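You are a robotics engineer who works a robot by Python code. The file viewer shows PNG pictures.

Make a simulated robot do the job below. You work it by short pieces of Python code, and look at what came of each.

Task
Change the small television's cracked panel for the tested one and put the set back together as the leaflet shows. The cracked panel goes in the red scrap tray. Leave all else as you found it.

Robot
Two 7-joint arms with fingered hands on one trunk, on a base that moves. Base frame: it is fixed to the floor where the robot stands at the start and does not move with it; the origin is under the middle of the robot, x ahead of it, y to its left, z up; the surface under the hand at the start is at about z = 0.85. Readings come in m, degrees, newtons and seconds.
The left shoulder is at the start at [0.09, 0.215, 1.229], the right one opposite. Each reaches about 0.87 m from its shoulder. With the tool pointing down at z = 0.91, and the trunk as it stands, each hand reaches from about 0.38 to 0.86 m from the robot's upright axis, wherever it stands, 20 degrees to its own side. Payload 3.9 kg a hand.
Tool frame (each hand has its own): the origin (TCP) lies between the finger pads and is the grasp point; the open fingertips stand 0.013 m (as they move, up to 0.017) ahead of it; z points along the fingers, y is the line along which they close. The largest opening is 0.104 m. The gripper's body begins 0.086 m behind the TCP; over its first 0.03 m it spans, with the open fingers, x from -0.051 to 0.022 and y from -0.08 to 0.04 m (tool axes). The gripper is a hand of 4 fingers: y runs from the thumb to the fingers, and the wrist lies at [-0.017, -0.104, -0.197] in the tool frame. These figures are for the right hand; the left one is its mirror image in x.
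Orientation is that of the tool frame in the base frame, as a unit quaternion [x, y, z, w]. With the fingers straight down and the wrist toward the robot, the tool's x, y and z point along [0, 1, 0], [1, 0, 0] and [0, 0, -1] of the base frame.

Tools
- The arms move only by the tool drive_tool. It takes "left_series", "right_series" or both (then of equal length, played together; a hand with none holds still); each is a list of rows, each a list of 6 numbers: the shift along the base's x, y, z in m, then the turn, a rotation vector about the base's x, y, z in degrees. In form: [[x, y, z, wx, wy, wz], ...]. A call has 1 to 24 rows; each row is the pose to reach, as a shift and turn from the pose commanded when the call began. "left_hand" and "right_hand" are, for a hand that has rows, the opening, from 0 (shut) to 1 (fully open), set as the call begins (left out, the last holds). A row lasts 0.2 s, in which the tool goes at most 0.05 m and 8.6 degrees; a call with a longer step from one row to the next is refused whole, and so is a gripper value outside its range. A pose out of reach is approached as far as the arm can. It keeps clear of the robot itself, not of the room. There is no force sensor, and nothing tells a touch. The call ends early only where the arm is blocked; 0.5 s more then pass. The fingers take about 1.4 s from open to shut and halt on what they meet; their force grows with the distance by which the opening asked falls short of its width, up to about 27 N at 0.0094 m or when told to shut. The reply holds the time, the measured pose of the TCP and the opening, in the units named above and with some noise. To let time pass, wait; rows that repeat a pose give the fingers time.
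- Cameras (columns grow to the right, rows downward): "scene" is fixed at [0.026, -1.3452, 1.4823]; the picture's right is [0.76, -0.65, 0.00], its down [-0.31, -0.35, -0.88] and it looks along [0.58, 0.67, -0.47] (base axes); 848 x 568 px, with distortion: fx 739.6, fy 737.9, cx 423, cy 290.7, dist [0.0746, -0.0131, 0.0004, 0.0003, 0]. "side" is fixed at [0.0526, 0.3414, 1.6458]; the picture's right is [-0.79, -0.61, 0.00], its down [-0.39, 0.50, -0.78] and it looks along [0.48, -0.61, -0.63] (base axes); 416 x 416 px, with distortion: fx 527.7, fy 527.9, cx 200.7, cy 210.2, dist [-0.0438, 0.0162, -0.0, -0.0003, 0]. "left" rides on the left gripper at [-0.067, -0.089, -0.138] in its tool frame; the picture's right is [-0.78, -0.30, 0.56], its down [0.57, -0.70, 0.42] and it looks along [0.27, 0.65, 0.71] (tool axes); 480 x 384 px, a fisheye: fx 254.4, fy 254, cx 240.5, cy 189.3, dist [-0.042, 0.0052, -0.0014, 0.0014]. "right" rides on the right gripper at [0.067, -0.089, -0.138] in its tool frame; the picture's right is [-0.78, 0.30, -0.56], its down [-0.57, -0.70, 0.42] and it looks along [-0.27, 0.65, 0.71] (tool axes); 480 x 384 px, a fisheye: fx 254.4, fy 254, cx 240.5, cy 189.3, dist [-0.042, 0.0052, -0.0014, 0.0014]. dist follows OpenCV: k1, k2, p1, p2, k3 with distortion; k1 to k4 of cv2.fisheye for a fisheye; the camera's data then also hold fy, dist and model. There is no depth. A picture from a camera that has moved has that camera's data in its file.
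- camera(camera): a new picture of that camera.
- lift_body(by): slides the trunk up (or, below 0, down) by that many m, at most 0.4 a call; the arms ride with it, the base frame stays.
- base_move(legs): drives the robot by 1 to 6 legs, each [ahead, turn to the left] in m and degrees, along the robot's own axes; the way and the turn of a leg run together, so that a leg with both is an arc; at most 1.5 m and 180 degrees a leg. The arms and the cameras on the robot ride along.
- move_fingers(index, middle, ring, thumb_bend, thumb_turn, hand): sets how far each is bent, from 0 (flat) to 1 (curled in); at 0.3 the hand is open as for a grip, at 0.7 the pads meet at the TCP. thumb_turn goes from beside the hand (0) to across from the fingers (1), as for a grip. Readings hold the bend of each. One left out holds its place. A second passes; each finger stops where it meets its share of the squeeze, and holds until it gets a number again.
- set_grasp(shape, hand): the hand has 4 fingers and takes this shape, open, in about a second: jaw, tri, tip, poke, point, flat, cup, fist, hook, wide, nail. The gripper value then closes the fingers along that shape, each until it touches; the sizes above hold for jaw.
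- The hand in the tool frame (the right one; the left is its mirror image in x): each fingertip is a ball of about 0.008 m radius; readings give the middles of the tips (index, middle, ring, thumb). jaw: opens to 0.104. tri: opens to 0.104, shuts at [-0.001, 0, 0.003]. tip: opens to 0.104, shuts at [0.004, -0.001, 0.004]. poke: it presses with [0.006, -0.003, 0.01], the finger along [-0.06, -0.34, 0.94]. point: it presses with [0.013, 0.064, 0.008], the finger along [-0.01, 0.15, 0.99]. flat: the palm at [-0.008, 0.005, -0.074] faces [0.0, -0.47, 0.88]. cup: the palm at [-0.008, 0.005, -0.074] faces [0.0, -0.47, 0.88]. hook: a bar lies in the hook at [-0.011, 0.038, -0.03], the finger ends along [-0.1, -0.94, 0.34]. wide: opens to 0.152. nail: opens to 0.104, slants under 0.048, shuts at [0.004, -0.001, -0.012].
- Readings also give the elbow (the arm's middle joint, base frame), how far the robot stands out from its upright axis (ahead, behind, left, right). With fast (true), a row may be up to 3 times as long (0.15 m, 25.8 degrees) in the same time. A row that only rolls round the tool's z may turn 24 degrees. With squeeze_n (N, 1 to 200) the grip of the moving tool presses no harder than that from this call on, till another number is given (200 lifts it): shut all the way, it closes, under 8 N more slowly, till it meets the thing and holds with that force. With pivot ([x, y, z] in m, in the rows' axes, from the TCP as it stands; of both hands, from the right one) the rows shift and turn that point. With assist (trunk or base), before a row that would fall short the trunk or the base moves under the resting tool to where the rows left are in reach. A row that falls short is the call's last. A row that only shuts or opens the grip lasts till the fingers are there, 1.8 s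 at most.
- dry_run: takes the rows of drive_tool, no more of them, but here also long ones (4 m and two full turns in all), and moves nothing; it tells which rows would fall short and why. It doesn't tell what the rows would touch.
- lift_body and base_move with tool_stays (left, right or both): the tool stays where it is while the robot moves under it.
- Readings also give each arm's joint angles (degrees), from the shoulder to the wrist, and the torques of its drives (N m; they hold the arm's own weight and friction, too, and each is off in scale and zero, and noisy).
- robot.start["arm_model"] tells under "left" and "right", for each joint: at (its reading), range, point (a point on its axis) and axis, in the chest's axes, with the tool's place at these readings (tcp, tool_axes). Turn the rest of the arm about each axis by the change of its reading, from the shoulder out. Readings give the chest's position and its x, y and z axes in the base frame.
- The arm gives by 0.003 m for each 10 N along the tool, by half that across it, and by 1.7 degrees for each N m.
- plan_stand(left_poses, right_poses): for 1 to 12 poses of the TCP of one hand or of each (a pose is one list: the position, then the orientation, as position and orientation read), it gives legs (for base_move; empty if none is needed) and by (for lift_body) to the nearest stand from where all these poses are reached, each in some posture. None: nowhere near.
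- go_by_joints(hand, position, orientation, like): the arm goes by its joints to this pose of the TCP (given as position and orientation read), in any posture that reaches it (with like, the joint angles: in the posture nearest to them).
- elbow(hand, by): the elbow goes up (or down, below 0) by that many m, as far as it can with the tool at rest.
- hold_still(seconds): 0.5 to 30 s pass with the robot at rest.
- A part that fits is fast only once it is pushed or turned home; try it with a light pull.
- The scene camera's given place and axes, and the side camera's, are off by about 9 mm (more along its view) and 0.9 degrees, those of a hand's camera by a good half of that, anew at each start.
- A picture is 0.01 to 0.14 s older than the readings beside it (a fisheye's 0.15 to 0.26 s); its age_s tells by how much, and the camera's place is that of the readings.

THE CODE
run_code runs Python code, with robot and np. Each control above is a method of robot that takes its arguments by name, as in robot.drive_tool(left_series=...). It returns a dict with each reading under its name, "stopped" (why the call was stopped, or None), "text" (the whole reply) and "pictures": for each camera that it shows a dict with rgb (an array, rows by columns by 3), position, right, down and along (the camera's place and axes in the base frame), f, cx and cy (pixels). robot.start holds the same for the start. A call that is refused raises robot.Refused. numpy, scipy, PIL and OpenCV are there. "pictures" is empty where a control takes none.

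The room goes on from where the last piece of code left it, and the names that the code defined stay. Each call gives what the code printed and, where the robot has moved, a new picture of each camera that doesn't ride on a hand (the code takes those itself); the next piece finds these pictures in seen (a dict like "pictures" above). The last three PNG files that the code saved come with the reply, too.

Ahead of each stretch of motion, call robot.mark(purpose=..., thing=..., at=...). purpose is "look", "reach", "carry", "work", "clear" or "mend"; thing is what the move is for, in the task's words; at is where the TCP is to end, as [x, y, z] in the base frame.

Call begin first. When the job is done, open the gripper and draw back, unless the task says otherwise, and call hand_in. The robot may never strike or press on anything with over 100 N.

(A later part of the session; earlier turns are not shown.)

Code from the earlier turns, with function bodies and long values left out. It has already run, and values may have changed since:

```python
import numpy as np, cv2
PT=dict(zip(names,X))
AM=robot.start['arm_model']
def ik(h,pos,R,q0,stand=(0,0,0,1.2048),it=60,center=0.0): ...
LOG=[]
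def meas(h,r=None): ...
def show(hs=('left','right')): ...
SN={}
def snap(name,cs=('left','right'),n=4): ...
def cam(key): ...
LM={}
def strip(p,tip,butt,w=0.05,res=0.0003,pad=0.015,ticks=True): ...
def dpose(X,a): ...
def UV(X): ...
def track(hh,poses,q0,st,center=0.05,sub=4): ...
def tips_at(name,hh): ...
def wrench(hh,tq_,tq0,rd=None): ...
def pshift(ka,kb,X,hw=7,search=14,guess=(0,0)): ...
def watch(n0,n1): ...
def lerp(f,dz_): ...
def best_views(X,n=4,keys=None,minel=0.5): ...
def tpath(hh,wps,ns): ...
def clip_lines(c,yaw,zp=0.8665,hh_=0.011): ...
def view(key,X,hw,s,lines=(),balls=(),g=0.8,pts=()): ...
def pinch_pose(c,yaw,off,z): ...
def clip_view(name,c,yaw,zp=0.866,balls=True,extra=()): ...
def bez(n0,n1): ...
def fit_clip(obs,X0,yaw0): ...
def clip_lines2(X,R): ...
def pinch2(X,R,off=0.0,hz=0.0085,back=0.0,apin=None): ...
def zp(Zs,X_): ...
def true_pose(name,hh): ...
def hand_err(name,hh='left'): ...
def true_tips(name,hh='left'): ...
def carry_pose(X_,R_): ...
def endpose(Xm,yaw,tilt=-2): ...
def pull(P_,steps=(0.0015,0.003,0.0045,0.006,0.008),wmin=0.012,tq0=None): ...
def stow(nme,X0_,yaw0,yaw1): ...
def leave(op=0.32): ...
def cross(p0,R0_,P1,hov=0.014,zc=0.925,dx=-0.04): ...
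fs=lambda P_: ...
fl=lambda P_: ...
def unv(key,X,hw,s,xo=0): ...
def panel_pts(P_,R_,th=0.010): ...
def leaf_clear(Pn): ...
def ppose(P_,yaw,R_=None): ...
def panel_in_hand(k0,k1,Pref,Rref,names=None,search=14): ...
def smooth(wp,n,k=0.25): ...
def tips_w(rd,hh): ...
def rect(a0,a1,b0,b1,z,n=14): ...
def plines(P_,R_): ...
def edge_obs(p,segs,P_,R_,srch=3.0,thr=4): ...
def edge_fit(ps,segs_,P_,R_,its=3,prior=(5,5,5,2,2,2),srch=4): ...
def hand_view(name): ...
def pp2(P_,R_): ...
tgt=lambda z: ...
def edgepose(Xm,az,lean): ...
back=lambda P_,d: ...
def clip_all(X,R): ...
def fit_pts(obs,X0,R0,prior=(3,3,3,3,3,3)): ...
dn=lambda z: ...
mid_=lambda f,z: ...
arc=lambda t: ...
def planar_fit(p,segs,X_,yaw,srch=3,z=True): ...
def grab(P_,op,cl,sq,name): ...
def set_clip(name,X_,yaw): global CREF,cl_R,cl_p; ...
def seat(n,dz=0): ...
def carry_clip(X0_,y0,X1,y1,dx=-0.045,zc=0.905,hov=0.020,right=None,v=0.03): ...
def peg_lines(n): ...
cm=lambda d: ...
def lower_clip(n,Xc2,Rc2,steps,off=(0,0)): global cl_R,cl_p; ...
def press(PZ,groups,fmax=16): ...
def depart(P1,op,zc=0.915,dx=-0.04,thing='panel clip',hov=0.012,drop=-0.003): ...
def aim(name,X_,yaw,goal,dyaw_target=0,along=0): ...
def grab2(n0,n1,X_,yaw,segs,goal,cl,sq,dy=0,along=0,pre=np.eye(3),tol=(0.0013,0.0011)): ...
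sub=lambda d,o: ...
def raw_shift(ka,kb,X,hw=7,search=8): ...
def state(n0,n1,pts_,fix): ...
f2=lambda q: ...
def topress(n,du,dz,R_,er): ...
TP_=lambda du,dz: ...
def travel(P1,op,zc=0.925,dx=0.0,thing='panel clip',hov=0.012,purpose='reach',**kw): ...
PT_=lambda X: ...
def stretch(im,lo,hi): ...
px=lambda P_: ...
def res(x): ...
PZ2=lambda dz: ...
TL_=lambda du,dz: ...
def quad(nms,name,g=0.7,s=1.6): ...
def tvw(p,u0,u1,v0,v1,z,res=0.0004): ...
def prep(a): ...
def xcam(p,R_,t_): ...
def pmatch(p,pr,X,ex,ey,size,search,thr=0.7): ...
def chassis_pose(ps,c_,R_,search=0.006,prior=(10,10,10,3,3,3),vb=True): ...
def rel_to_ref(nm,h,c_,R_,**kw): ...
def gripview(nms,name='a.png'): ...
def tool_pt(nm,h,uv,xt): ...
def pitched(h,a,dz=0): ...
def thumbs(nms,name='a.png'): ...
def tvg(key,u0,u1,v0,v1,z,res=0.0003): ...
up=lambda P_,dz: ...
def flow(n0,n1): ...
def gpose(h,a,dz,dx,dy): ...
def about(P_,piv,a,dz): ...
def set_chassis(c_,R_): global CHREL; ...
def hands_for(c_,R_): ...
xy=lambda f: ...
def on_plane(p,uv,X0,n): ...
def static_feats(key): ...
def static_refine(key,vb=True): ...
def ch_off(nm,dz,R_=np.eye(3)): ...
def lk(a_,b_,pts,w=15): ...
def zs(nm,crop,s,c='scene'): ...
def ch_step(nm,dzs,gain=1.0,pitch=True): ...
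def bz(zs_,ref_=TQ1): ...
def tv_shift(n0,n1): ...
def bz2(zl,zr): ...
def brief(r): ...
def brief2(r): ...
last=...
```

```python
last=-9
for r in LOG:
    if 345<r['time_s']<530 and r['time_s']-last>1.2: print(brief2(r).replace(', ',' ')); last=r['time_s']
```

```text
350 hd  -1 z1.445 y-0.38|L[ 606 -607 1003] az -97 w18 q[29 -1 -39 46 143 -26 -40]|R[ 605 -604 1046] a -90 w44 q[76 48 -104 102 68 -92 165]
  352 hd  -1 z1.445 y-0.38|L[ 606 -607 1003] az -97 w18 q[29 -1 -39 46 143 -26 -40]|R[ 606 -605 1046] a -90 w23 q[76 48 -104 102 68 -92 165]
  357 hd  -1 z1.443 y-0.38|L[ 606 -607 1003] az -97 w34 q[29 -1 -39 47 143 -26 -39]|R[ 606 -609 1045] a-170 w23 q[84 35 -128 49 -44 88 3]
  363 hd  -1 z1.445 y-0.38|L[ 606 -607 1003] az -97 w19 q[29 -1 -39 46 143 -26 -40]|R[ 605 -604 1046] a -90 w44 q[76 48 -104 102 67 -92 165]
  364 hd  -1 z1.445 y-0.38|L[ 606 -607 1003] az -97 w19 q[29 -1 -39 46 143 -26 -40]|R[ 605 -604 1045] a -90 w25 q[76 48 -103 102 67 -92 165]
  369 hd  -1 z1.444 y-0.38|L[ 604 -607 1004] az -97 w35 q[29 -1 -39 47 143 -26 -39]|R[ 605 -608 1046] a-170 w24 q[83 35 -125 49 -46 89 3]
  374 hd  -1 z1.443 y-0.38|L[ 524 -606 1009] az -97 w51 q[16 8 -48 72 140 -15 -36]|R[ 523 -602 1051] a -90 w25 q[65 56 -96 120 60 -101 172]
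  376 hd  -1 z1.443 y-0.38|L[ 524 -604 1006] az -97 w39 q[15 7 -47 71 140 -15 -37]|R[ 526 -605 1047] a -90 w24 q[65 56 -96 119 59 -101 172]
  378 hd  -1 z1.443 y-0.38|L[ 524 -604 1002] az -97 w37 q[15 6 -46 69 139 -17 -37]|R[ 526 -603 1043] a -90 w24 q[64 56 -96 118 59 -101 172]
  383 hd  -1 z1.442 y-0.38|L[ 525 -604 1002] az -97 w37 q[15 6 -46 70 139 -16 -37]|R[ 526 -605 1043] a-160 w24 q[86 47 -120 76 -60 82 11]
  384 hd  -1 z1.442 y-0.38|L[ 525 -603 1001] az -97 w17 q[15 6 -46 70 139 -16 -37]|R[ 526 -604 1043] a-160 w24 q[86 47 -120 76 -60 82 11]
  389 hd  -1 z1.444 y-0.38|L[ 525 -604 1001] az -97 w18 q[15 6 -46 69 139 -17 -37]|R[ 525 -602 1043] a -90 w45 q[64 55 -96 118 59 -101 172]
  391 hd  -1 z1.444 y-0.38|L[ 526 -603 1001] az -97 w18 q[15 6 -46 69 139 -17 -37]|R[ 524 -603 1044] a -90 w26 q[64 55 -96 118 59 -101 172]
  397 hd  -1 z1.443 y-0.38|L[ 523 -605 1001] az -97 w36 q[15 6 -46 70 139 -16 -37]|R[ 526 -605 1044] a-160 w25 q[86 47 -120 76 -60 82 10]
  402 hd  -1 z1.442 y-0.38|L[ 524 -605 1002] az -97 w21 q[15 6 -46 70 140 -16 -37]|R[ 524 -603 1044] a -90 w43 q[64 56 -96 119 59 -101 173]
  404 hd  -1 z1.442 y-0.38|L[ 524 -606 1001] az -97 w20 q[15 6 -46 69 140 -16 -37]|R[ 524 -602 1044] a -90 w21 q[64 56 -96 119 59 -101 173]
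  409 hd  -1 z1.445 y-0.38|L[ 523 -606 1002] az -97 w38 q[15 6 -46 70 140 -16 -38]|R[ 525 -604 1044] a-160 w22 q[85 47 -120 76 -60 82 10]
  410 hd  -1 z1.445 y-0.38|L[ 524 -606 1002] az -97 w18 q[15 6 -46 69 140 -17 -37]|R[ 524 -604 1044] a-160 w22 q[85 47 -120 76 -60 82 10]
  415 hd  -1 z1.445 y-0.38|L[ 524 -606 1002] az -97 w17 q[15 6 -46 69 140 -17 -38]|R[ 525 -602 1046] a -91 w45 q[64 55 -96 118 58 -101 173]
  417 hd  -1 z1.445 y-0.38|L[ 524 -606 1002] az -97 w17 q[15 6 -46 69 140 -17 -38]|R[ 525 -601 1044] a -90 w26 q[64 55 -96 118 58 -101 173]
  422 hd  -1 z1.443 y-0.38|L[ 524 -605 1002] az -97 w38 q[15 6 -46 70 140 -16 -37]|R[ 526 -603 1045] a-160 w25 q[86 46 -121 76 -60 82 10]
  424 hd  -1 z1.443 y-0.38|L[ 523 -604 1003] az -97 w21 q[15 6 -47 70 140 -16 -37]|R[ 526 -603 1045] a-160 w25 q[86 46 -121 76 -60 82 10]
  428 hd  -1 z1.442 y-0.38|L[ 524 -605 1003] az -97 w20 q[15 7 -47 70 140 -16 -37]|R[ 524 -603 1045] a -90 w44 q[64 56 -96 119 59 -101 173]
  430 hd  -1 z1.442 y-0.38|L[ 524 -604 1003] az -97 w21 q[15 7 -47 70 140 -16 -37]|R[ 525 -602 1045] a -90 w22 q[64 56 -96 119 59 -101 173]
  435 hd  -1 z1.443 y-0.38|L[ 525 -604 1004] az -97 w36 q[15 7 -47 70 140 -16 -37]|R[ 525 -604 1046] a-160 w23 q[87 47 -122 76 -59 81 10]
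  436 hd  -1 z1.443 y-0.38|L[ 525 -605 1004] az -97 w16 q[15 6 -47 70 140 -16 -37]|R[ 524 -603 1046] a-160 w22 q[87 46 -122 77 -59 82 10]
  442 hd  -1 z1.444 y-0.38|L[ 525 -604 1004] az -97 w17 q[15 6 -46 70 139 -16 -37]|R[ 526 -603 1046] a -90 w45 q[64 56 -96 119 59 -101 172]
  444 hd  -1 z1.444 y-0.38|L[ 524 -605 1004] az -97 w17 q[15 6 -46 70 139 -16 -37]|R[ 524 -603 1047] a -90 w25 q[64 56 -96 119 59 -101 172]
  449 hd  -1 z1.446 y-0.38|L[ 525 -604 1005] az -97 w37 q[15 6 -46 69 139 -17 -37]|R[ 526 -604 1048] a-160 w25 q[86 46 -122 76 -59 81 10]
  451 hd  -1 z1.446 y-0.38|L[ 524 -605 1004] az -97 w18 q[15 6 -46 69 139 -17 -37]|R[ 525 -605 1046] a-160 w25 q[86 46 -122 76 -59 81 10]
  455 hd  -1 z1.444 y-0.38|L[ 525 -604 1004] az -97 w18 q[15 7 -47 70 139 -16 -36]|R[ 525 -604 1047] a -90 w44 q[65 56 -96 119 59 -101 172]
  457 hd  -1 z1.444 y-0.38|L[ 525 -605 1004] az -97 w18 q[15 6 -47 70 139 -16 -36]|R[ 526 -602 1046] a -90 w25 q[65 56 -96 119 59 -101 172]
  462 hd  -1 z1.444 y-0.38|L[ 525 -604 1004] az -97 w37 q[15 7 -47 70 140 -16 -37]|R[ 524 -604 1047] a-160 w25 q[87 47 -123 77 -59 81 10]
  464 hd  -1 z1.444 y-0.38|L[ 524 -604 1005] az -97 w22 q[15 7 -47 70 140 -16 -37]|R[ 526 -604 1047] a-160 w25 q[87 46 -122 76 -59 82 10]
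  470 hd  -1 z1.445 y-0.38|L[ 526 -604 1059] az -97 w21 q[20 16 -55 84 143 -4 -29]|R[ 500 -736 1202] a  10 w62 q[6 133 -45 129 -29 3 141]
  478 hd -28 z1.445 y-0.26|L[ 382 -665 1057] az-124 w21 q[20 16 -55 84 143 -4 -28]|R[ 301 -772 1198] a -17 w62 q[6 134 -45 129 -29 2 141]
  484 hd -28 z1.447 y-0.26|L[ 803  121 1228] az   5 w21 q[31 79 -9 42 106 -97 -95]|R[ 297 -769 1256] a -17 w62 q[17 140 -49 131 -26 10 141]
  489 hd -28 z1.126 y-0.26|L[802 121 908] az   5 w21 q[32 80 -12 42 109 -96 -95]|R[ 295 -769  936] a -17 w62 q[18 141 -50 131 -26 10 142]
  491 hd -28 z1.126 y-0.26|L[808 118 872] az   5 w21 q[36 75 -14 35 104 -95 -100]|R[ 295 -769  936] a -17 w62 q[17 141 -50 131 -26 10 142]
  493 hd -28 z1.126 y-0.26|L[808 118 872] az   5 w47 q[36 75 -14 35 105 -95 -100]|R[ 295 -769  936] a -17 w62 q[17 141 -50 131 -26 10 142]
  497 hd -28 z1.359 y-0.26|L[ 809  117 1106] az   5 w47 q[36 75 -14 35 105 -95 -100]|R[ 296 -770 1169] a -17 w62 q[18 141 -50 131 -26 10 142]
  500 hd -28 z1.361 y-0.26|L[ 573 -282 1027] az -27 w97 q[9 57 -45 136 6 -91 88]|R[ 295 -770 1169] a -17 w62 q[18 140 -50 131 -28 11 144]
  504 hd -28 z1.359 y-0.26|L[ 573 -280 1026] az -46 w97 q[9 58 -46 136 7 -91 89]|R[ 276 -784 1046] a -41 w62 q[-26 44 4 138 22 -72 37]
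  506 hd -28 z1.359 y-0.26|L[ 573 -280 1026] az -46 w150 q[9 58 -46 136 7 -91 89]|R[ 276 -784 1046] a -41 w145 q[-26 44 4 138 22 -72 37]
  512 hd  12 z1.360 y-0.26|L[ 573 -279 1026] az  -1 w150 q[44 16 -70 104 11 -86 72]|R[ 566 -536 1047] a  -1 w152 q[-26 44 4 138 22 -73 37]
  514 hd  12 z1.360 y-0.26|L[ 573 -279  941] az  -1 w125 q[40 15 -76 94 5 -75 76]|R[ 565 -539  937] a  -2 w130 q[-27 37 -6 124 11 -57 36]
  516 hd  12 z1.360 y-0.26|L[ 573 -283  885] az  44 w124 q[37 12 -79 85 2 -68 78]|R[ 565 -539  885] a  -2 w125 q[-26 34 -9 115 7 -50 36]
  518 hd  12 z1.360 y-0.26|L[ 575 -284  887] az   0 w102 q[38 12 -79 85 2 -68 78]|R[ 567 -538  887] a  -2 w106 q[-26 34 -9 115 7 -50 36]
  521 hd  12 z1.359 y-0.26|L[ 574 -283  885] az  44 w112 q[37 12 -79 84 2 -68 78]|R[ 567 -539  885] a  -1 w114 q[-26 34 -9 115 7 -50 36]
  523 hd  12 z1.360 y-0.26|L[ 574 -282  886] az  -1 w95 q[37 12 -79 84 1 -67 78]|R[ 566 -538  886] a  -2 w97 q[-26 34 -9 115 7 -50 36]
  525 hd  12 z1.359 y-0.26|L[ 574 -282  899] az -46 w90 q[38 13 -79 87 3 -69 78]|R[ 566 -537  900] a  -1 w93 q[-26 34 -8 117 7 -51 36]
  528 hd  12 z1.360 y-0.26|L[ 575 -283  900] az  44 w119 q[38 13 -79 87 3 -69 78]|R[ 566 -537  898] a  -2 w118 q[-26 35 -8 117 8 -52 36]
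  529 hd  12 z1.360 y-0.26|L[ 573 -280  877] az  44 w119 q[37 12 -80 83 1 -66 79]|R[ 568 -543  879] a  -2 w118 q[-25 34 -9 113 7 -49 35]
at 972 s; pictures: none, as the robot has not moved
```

```python
snap('k0',('scene','side','left','right'),4)
from PIL import Image
Image.fromarray(np.clip(SN['k0','scene']['rgb'],0,255).astype(np.uint8)).resize((1696,1136),Image.LANCZOS).save('a.png')
Image.fromarray(np.clip(SN['k0','side']['rgb'],0,255).astype(np.uint8)).resize((1040,1040),Image.LANCZOS).save('b.png')
im=np.hstack([SN['k0','left']['rgb'],SN['k0','right']['rgb']]); Image.fromarray(np.clip(im,0,255).astype(np.uint8)).resize((1920,768),Image.LANCZOS).save('c.png')
show()
```

```text
left [ 0.5695 -0.2826  0.9445] w 0.1249 q [25.2, 5.9, -64.5, 91.4, -8.0, -76.2, 61.5]  err mm [-0.7  1.7 -2.4] deg [-0.03 -0.04  0.25]
right [ 0.5671 -0.54    0.9442] w 0.1284 q [-22.9, 79.4, -25.8, 123.4, 6.0, -42.3, 82.1]  err mm [ 1.  -0.2 -0.1] deg [-0.19 -0.2  -0.24]
t 971.9 stand [ 0.0793 -0.2599 12.2628  1.363 ]
at 972 s; pictures: a.png, b.png, c.png
```

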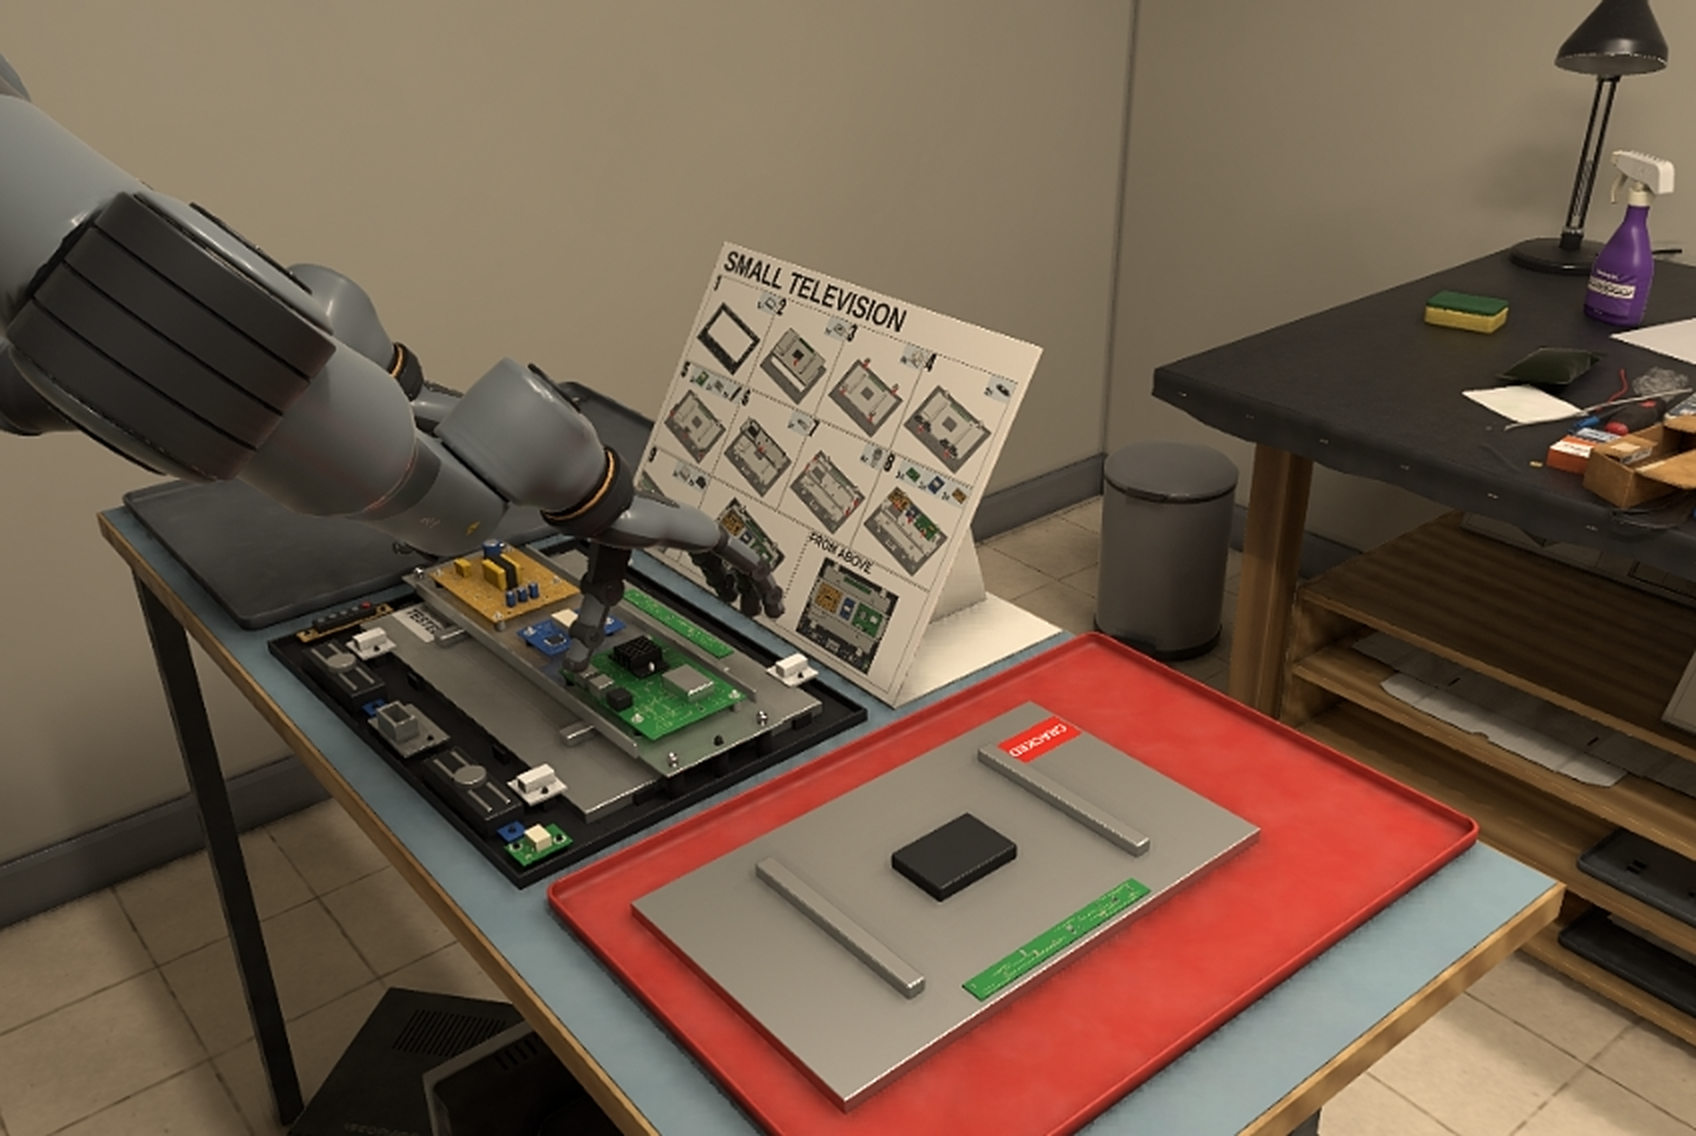

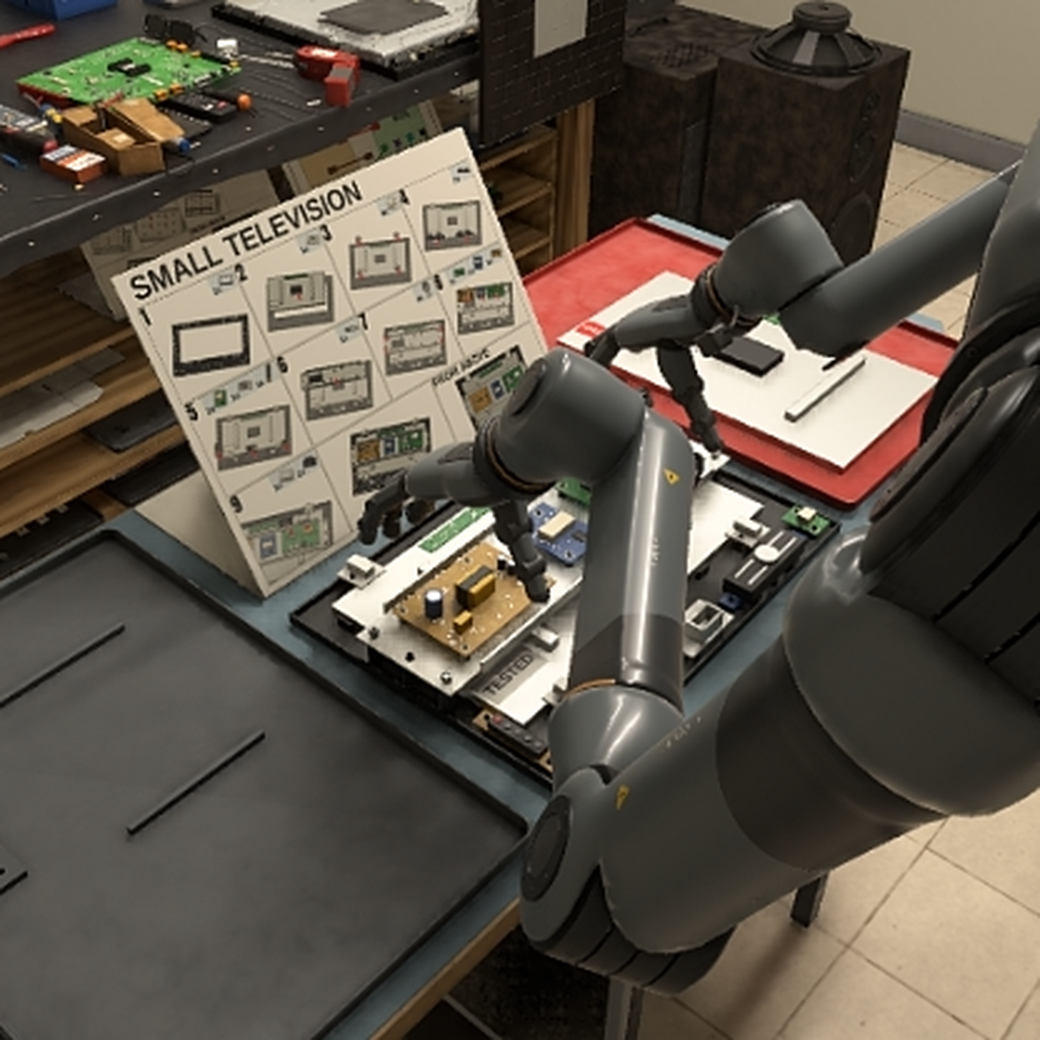

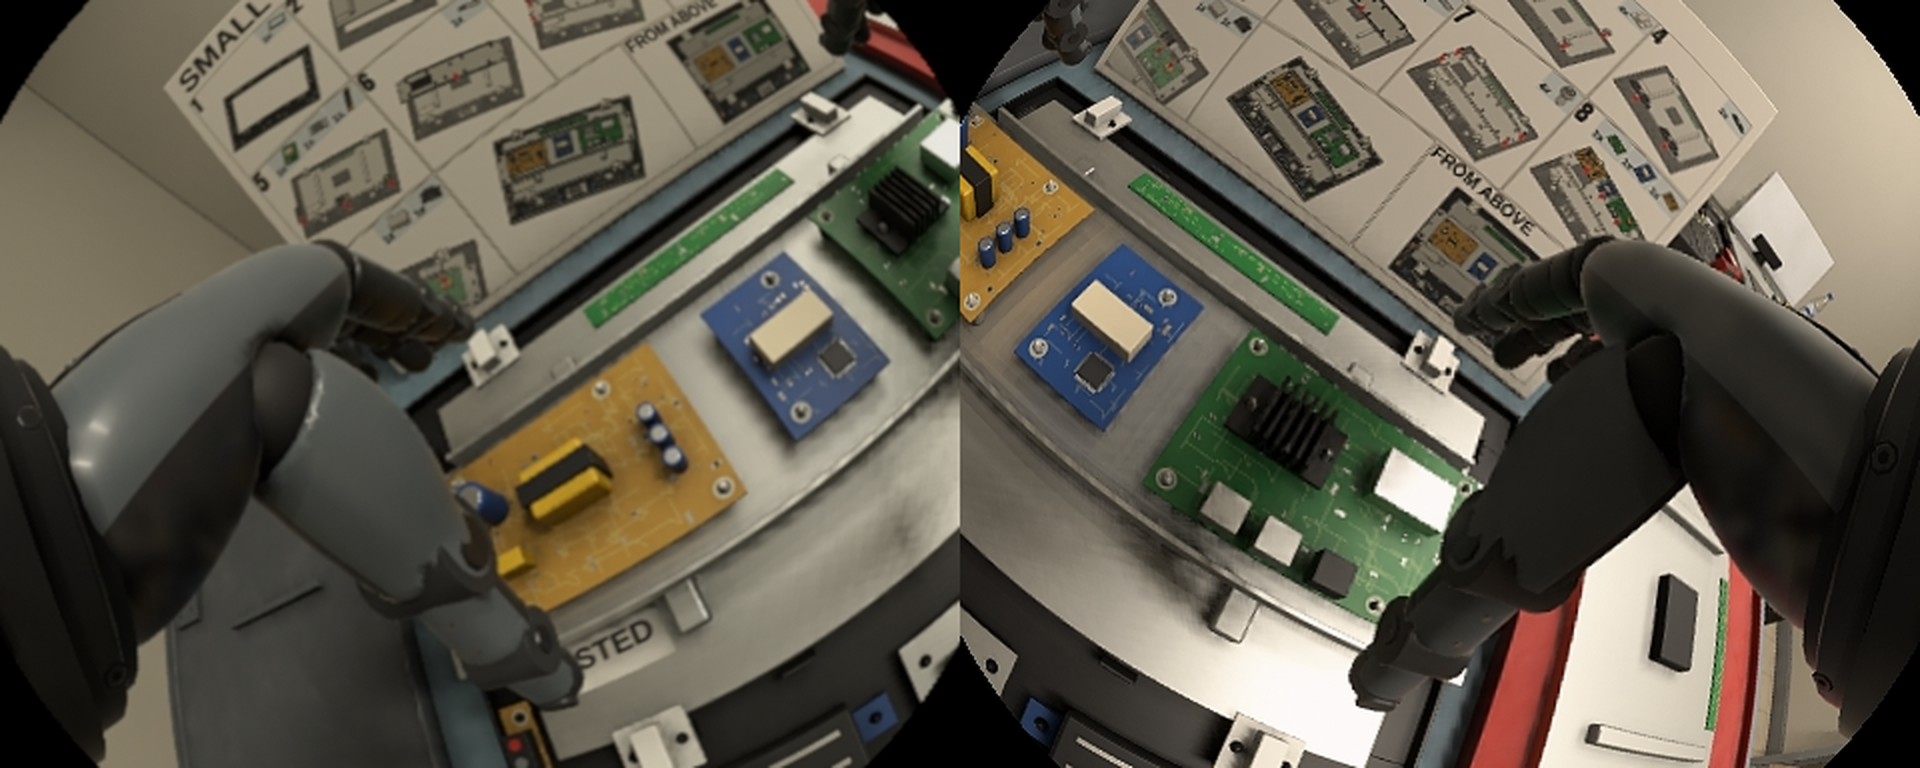

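```python
np.set_printoptions(suppress=True,precision=4)
for k_ in ['TIP','LOFF','seatL','dL2','RG','RH','GRASP_DRV','dh','RD','cams','ZC','CZC','CNT']:
    print(k_,globals().get(k_))
print(sorted(set(k[0] for k in SN)))
print(robot.start['arm_model']['right']['range'] if 'range' in robot.start['arm_model']['right'] else AM['right']['range'])
print(AM['left']['range'])
```

```text
TIP [-0.0015  0.001   0.16  ]
LOFF [0.001 0.    0.   ]
seatL [0.1174 0.006  0.0088]
dL2 [0.9947 0.0735 0.0714]
RG [[ 0.9889 -0.0518  0.1392]
 [-0.0523 -0.9986  0.    ]
 [ 0.139  -0.0073 -0.9903]]
RH [[ 0.0606  0.9291 -0.3647]
 [ 0.1679 -0.3697 -0.9139]
 [-0.984  -0.0059 -0.1783]]
GRASP_DRV (array([0.8   , 0.1205, 0.871 ]), array([[ 0.9889, -0.0518,  0.1392],
       [-0.0523, -0.9986,  0.    ],
       [ 0.139 , -0.0073, -0.9903]]))
dh [ 0.9984 -0.0574  0.    ]
RD [[ 0.  1.  0.]
 [ 1.  0.  0.]
 [ 0.  0. -1.]]
cams ['scene', 'side', 'left', 'right']
ZC {'c': 'scene'}
CZC {'scene': 0.1114, 'left': 0.1152, 'side': 0.1064}
CNT {'n': 76}
['a1', 'a2', 'a3', 'a4', 'a5', 'a6', 'a7', 'b1', 'b2', 'b2o', 'b3', 'b4', 'b5', 'b6', 'c1', 'c10_10', 'c10_12', 'c10_8', 'c11', 'c2', 'c3', 'c4', 'c5', 'c6', 'c7_11', 'c7_18', 'c7_3', 'c7_6', 'c8', 'c9', 'd1', 'd10', 'd11', 'd12', 'd13', 'd14_0', 'd14_1', 'd14_2', 'd15', 'd16', 'd17', 'd18_0', 'd18_1', 'd18_2', 'd2', 'd2o', 'd3', 'd4', 'd5', 'd6', 'd7', 'd8', 'd9', 'e0', 'e1', 'e10', 'e2', 'e3', 'e4', 'e5', 'e6', 'e7', 'e8', 'e9', 'f1', 'f2', 'f3', 'f4', 'f5', 'f6', 'f7', 'f8', 'g0', 'g1', 'g10', 'g11', 'g12', 'g13', 'g14', 'g15', 'g16', 'g17', 'g18', 'g19', 'g2', 'g20', 'g21', 'g22', 'g23', 'g24', 'g25', 'g26', 'g27', 'g28', 'g29', 'g3', 'g30', 'g31', 'g32', 'g32b', 'g33', 'g34', 'g35', 'g36', 'g37', 'g38', 'g39', 'g4', 'g5', 'g6', 'g7', 'g8', 'g9', 'h1', 'h10', 'h11',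 'h12', 'h13', 'h14', 'h15', 'h16', 'h17', 'h18', 'h19', 'h2', 'h20', 'h21', 'h22', 'h23', 'h24', 'h25', 'h26', 'h27', 'h28', 'h29', 'h3', 'h30', 'h31', 'h32', 'h33', 'h34', 'h35', 'h36', 'h37', 'h38', 'h39', 'h4', 'h40', 'h41', 'h42', 'h43', 'h44', 'h45', 'h46', 'h47', 'h48', 'h49', 'h5', 'h50', 'h51', 'h52', 'h53', 'h54', 'h55', 'h56', 'h57', 'h58', 'h59', 'h6', 'h60', 'h61', 'h62', 'h63', 'h64', 'h65', 'h66', 'h67', 'h68', 'h69', 'h7', 'h70', 'h71', 'h72', 'h73', 'h74', 'h75', 'h76', 'h8', 'h9', 'k0', 'k1', 'k10', 'k11', 'k12', 'k13', 'k14', 'k15', 'k16', 'k17', 'k18', 'k19', 'k2', 'k20', 'k21', 'k22', 'k23', 'k24', 'k25', 'k26', 'k27', 'k28', 'k29', 'k3', 'k30', 'k31', 'k32', 'k4', 'k5_15', 'k5_30', 'k5_45', 'k5_60', 'k6', 'k7', 'k8', 'k9', 'p1', 'p10', 'p11', 'p12', 'p13', 'p14', 'p15', 'p16', 'p2', 'p3', 'p4', 'p5', 'p6', 'p7', 'p8', 'p9', 's0', 's1', 's10', 's11', 's2', 's3', 's4', 's5', 's6', 's7', 's8', 's9', 'tmp', 'w0', 'w1', 'w2', 'w3']
[[-66.0, 170.0], [-23.0, 147.0], [-147.0, 147.0], [2.0, 144.0], [-164.0, 164.0], [-115.0, 115.0], [-172.0, 172.0]]
[[-66.0, 170.0], [-23.0, 147.0], [-147.0, 147.0], [2.0, 144.0], [-164.0, 164.0], [-115.0, 115.0], [-172.0, 172.0]]
at 972 s; pictures: none, as the robot has not moved
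```

```python
for c_ in ('scene','side','left','right'): SN['m0',c_]=SN['k0',c_]
for k_ in SN:
    if k_[0][0] in 'habcs' and k_[1]=='scene': print(k_[0],round(SN[k_]['rd']['time_s']),[c for c in ('side','left','right') if (k_[0],c) in SN],end=' | ')
print()
print({n:(LM[n]['grp'],np.round(PT[n],4).tolist()) for n in LM})
```

```text
s0 0 ['side', 'left', 'right'] | s3 16 ['left'] | s4 18 ['left'] | s5 19 ['left'] | s6 23 ['left'] | s7 31 ['side', 'left', 'right'] | s8 38 ['side', 'left', 'right'] | s9 39 ['side', 'left', 'right'] | s10 43 ['side', 'left', 'right'] | s11 47 ['side', 'left', 'right'] | h1 50 ['side', 'left', 'right'] | h2 51 ['side', 'left', 'right'] | h3 54 ['side', 'left', 'right'] | h4 57 ['side', 'left', 'right'] | h5 58 ['side', 'left', 'right'] | h6 62 ['side', 'left', 'right'] | h7 62 ['side', 'left', 'right'] | h8 73 ['side', 'left', 'right'] | h9 74 ['side', 'left', 'right'] | h10 79 ['side', 'left', 'right'] | h11 84 ['side', 'left', 'right'] | h12 95 ['side', 'left', 'right'] | h13 105 ['side', 'left', 'right'] | h14 115 ['side', 'left', 'right'] | h15 116 ['side', 'left', 'right'] | h16 120 ['side', 'left', 'right'] | h17 125 ['side'] | h18 129 ['side', 'left', 'right'] | h19 131 ['side'] | h20 136 ['side'] | h21 140 ['side', 'left', 'right'] | h22 156 ['side', 'left', 'right'] | h23 157 ['side'] | h24 163 ['side'] | h25 167 ['side', 'left', 'right'] | h26 168 ['side'] | h27 175 ['side'] | h28 179 ['side', 'left', 'right'] | h29 181 ['side'] | h30 186 ['side'] | h31 190 ['side', 'left', 'right'] | h32 192 ['side', 'left', 'right'] | h33 194 ['side', 'left'] | h34 200 ['side', 'left'] | h35 204 ['side', 'left', 'right'] | h36 205 ['side', 'left'] | h37 210 ['side', 'left'] | h38 215 ['side', 'left', 'right'] | h39 216 ['side', 'left'] | h40 221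 ['side', 'left'] | h41 226 ['side', 'left', 'right'] | h42 226 ['side', 'left'] | h43 232 ['side', 'left'] | h44 236 ['side', 'left', 'right'] | h45 255 ['side', 'left', 'right'] | h46 256 ['right'] | h47 257 ['right'] | h48 262 [] | h49 267 ['right'] | h50 268 ['right'] | h51 273 [] | h52 278 ['right'] | h53 318 ['left'] | h54 324 ['left'] | h55 330 ['left'] | h56 336 ['left'] | h57 343 ['left'] | h58 350 ['left'] | h59 357 ['left'] | h60 363 ['left'] | h61 370 ['left'] | h62 376 ['left'] | h63 378 ['left'] | h64 383 [] | h65 389 [] | h66 397 [] | h67 402 [] | h68 409 [] | h69 415 [] | h70 422 [] | h71 428 [] | h72 435 [] | h73 442 [] | h74 449 [] | h75 455 [] | h76 462 [] | c1 515 ['side', 'left', 'right'] | c2 517 ['side', 'left', 'right'] | c3 523 ['side', 'left', 'right'] | c4 525 ['side', 'left', 'right'] | c5 529 ['side', 'left', 'right'] | c6 533 ['side', 'left', 'right'] | c7_3 534 ['side'] | c7_6 535 ['side'] | c7_11 535 ['side'] | c7_18 536 ['side'] | c8 537 ['side', 'left', 'right'] | c9 542 ['side', 'left', 'right'] | c10_8 544 ['side'] | c10_10 545 ['side'] | c10_12 546 ['side'] | c11 548 ['side', 'left', 'right'] | a1 729 ['left'] | a2 732 ['left'] | a3 738 ['left', 'right'] | a4 740 ['left', 'right'] | a5 741 ['left', 'right'] | a6 742 ['left'] | a7 743 ['left'] | b1 750 ['left'] | b2 754 ['left'] | b3 760 ['side', 'left', 'right'] | b4 761 ['side', 'left'] | b5 763 ['side', 'left'] | b6 765 ['left'] | 
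{'L0': ('fix', [0.876, -0.2563, 1.1]), 'L1': ('fix', [0.8708, -0.3341, 1.1005]), 'L2': ('fix', [0.867, -0.3998, 1.1006]), 'L3': ('fix', [0.8632, -0.4655, 1.1002]), 'L4': ('fix', [0.8433, -0.2745, 1.0461]), 'L5': ('fix', [0.8368, -0.3758, 1.0463]), 'L6': ('fix', [0.8307, -0.4757, 1.0463]), 'L7': ('fix', [0.8245, -0.5751, 1.0464]), 'L8': ('fix', [0.7999, -0.2724, 0.9707]), 'L9': ('fix', [0.7936, -0.3733, 0.9707]), 'L10': ('fix', [0.7873, -0.473, 0.9709]), 'L11': ('fix', [0.7812, -0.5723, 0.9709]), 'L12': ('fix', [0.8187, -0.2775, 1.0036]), 'L13': ('fix', [0.7998, -0.5809, 1.0039]), 'L14': ('fix', [0.7554, -0.2656, 0.8928]), 'L15': ('fix', [0.7515, -0.3938, 0.9001]), 'L16': ('fix', [0.7409, -0.5443, 0.898]), 'L17': ('fix', [0.7617, -0.5133, 0.9311]), 'L18': ('fix', [0.7755, -0.2906, 0.9308]), 'L19': ('fix', [0.8545, -0.423, 1.0818]), 'L20': ('fix', [0.8481, -0.5245, 1.0819]), 'L21': ('fix', [0.8047, -0.5216, 1.0064]), 'L22': ('fix', [0.8111, -0.4207, 1.0062]), 'cracked': ('panel', [0.5085, -0.2625, 0.8635]), 'tested': ('tested', [0.5681, -0.0942, 0.8734]), 'ph1': ('block', [0.6753, 0.1125, 0.8605]), 'ph2': ('block', [0.7049, 0.1103, 0.8602]), 'ph3': ('block', [0.6772, 0.1425, 0.8607]), 'ph4': ('block', [0.7068, 0.1405, 0.8606]), 'tab0': ('tv', [0.4217, -0.2427, 0.8609]), 'tab1': ('tv', [0.4186, -0.3561, 0.86]), 'tab2': ('tv', [0.4152, -0.457, 0.8612]), 'dskL': ('tv', [0.4221, -0.2994, 0.8767]), 'dskR': ('tv', [0.4119, -0.517, 0.8776]), 'tgs0': ('tested', [0.6542, 0.0578, 0.8725]), 'tgs1': ('tested', [0.7969, 0.0472, 0.8727]), 'gsL': ('panel', [0.6646, -0.3462, 0.8649]), 'pblN': ('chassis', [0.5433, -0.3879, 0.8928]), 'pblF': ('chassis', [0.5987, -0.4194, 0.8948]), 'bh0': ('chassis', [0.5407, -0.2422, 0.8933]), 'bh1': ('chassis', [0.5375, -0.3474, 0.8935]), 'bh2': ('chassis',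 [0.6078, -0.3274, 0.8931]), 'bh3': ('chassis', [0.5352, -0.4645, 0.893]), 'gh0': ('chassis', [0.6041, -0.4641, 0.8919]), 'gh1': ('chassis', [0.6003, -0.5813, 0.8908]), 'gh2': ('chassis', [0.5314, -0.4612, 0.8934]), 'gh3': ('chassis', [0.5287, -0.5554, 0.8946]), 'gsR': ('panel', [0.6656, -0.4815, 0.8625]), 'pinRp': ('chassis', [0.5641, -0.6082, 0.8816]), 'pinLp': ('chassis', [0.5753, -0.2146, 0.8821]), 'tab3': ('tv', [0.4128, -0.5712, 0.8614]), 'br0': ('tv', [0.4273, -0.3833, 0.8636]), 'br1': ('tv', [0.4258, -0.4312, 0.8635]), 'chRF': ('chassis', [0.6129, -0.6171, 0.8814]), 'pRFp': ('panel', [0.6693, -0.5949, 0.8641]), 'sR1': ('tv', [0.4201, -0.5525, 0.8745]), 'sR2': ('tv', [0.4052, -0.5519, 0.8745]), 'sR3': ('tv', [0.422, -0.4733, 0.8745]), 'sR4': ('tv', [0.4084, -0.4734, 0.8745]), 'ir1': ('tv', [0.4312, -0.6044, 0.861]), 'ir2': ('tv', [0.4045, -0.5922, 0.861]), 'dR': ('tv', [0.4145, -0.5133, 0.8776]), 'sL1': ('tv', [0.4286, -0.2587, 0.8745]), 'sL2': ('tv', [0.4149, -0.2585, 0.8745]), 'sL3': ('tv', [0.4258, -0.3367, 0.8745]), 'sL4': ('tv', [0.411, -0.3334, 0.8745]), 'bb1': ('tv', [0.4307, -0.2083, 0.861]), 'bb2': ('tv', [0.4837, -0.2112, 0.8715]), 'bb3': ('tv', [0.4439, -0.2101, 0.8715]), 'dL': ('tv', [0.4209, -0.2986, 0.8776])}
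at 972 s; pictures: none, as the robot has not moved
```

```python
OLD={'LN':np.array([0.5348,-0.2132,0.8827]),'LF':np.array([0.6149,-0.2159,0.8832]),'RN':np.array([0.5236,-0.6064,0.8828]),'RF':np.array([0.6041,-0.6089,0.8827])}
SH={'LN':np.array([-0.004,0.0006,0]),'LF':np.array([-0.004,0.0006,0]),'RN':np.array([-0.0048,0.0006,0]),'RF':np.array([-0.0048,0.0006,0])}
SC={k:OLD[k]+SH[k] for k in OLD}
def head_strip(key,S_,res=0.00008):
    im,ex=strip(cam(key),S_+[0,0,-0.008],S_+[0,0,0.012],w=0.02,res=res,pad=0.0,ticks=False)
    for z in np.arange(-0.004,0.0101,0.004): im[int((0.012-z)/res),::8]=(255,0,255) if abs(z)>1e-6 else (0,255,255)
    im[::8,125]=(0,255,255); return im
rows=[]
for nm,D_ in (('s0',OLD),('c2',OLD),('m0',SC)):
    rows.append(np.hstack([head_strip((nm,c_),D_[k]) for c_,k in (('scene','RN'),('scene','RF'),('scene','LN'),('side','LN'),('side','LF'),('side','RN'),('side','RF'))]))
Image.fromarray(np.vstack(rows)).save('a.png')
Image.fromarray(np.hstack([zs('h76',(100,100,500,450),2),zs('h61',(100,100,500,450),2)])).save('b.png')
Image.fromarray(np.hstack([zs('h44',(100,50,500,400),2),zs('h63',(0,0,480,350),2,'left')])).save('c.png')
```

```text
at 972 s; pictures: a.png, b.png, c.png
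```

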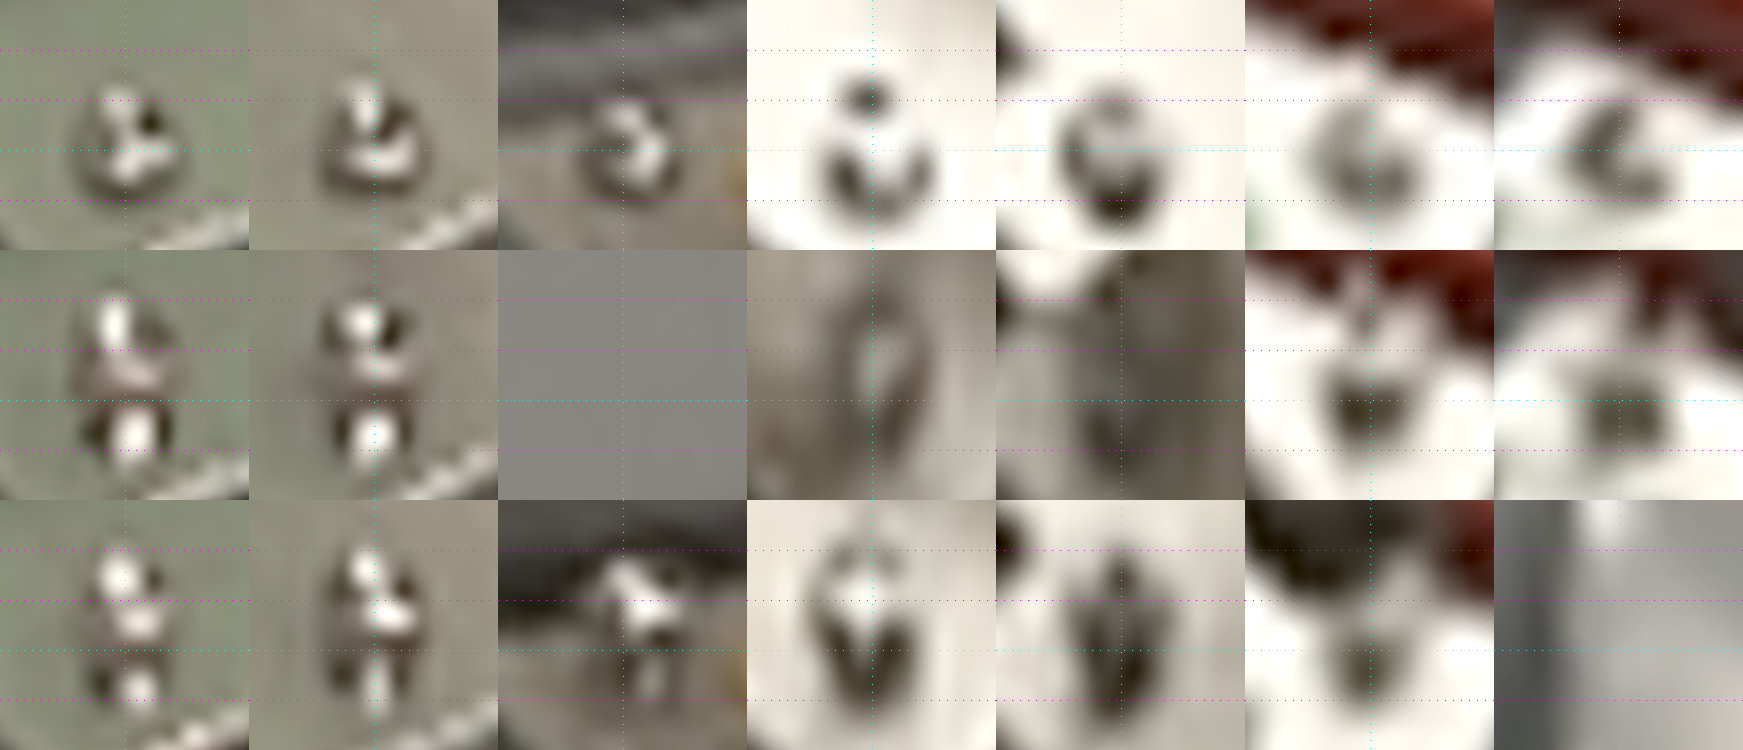

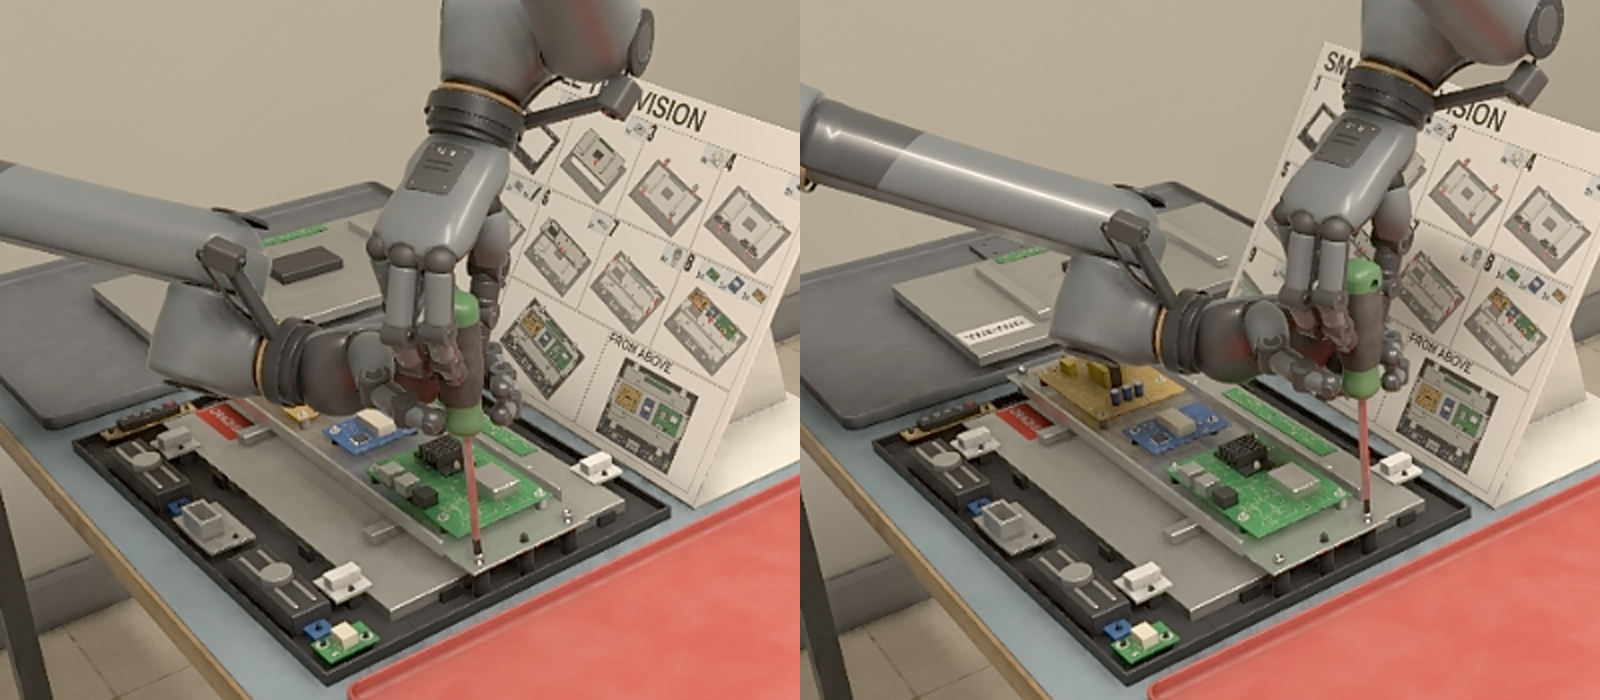

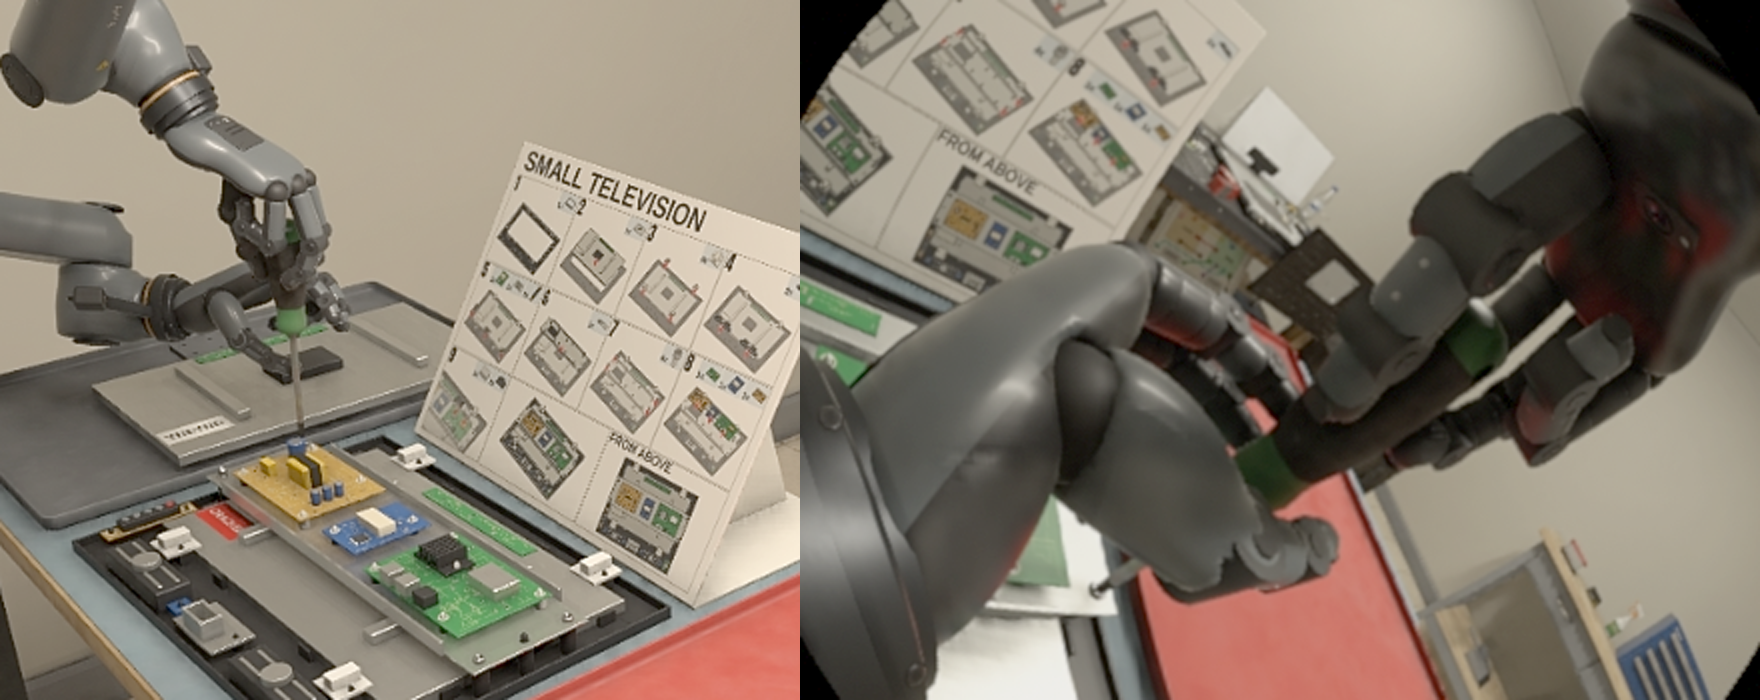

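```python
tv_shift('s0','m0')
def roll_track(S_,st,a_s,a_e,q0,step=10):
    A=np.arange(a_s,a_e+np.sign(a_e-a_s)*0.1,np.sign(a_e-a_s)*step)
    return A,track('right',[dpose(S_,a) for a in A],q0,st,sub=2)
for k_,hds in (('RN',(-28,-20,-12,-4)),('RF',(-28,-20,-12,-4)),('LN',(-12,-4,4,12,20)),('LF',(-12,-4,4,12,20))):
    for hd in hds:
        st=(0.08,-0.26,hd,1.444)
        a0=hd+10
        q,e=ik('right',*dpose(SC[k_],a0),[30,45,-50,110,40,-70,60],st,center=0.1,it=200)
        out={}
        for sg in (1,-1):
            qq=q.copy(); lim=a0
            for i in range(1,60):
                qn,e2=ik('right',*dpose(SC[k_],a0+sg*5*i),qq,st,center=0.05,it=30)
                if e2>2e-3 or np.abs(qn-qq).max()>40: break
                qq=qn; lim=a0+sg*5*i
            out[sg]=(lim,np.round(qq).astype(int).tolist())
        print(k_,hd,round(e*1e3,1),out[-1],out[1],'range',out[1][0]-out[-1][0])
```

```text
s0 -> m0 TV shift [-4.09  0.05 -0.2 ] res 0.2
RN -28 0.0 (-133, [35, -21, -6, 55, -41, -114, 124]) (197, [76, 20, -92, 62, 96, -102, -168]) range 330
RN -20 0.0 (-135, [30, -22, 6, 64, -51, -114, 120]) (210, [75, 36, -96, 80, 93, -99, -170]) range 345
RN -12 0.0 (-137, [27, -22, 16, 73, -57, -113, 117]) (218, [72, 49, -96, 93, 89, -97, -170]) range 355
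RN -4 0.0 (-144, [28, -22, 30, 78, -61, -114, 118]) (221, [66, 62, -93, 103, 85, -97, -169]) range 365
RF -28 0.0 (-128, [63, -10, -41, 22, 14, -103, 138]) (92, [67, 15, -55, 30, 101, -84, -101]) range 220
RF -20 0.0 (-150, [64, -7, -11, 17, -1, -109, 153]) (115, [66, 20, -57, 30, 100, -95, -119]) range 265
RF -12 0.0 (-177, [66, -4, 48, 18, -42, -112, 168]) (193, [70, 30, -84, 51, 94, -105, -170]) range 370
RF -4 0.0 (-194, [70, -3, 95, 33, -78, -109, 171]) (201, [66, 47, -85, 70, 94, -102, -169]) range 395
LN -12 0.0 (-67, [28, -21, -61, 64, -18, -114, 118]) (238, [82, -17, -95, 46, 94, -105, -170]) range 305
LN -4 0.0 (-69, [18, -22, -48, 69, -34, -114, 113]) (251, [84, -1, -99, 69, 96, -100, -169]) range 320
LN 4 0.0 (-71, [12, -22, -39, 74, -43, -114, 111]) (264, [86, 11, -103, 85, 93, -96, -170]) range 335
LN 12 0.0 (-73, [7, -22, -31, 81, -49, -114, 110]) (272, [85, 23, -105, 97, 90, -94, -169]) range 345
LN 20 0.0 (-75, [3, -22, -23, 87, -54, -114, 109]) (285, [86, 34, -110, 110, 84, -91, -171]) range 360
LF -12 0.0 (-82, [71, -22, -85, 36, 51, -102, 145]) (128, [72, -6, -64, 33, 102, -81, -96]) range 210
LF -4 0.0 (-104, [66, -22, -60, 25, 37, -110, 157]) (151, [72, -2, -65, 31, 102, -92, -113]) range 255
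LF 4 0.0 (-86, [37, -22, -26, 51, -27, -114, 128]) (234, [77, 0, -90, 44, 94, -105, -171]) range 320
LF 12 0.0 (-83, [28, -22, -16, 62, -42, -114, 119]) (247, [78, 19, -96, 69, 95, -101, -169]) range 330
LF 20 0.0 (-85, [23, -22, -6, 70, -49, -114, 116]) (255, [77, 33, -98, 84, 93, -98, -168]) range 340
at 972 s; pictures: none, as the robot has not moved
```

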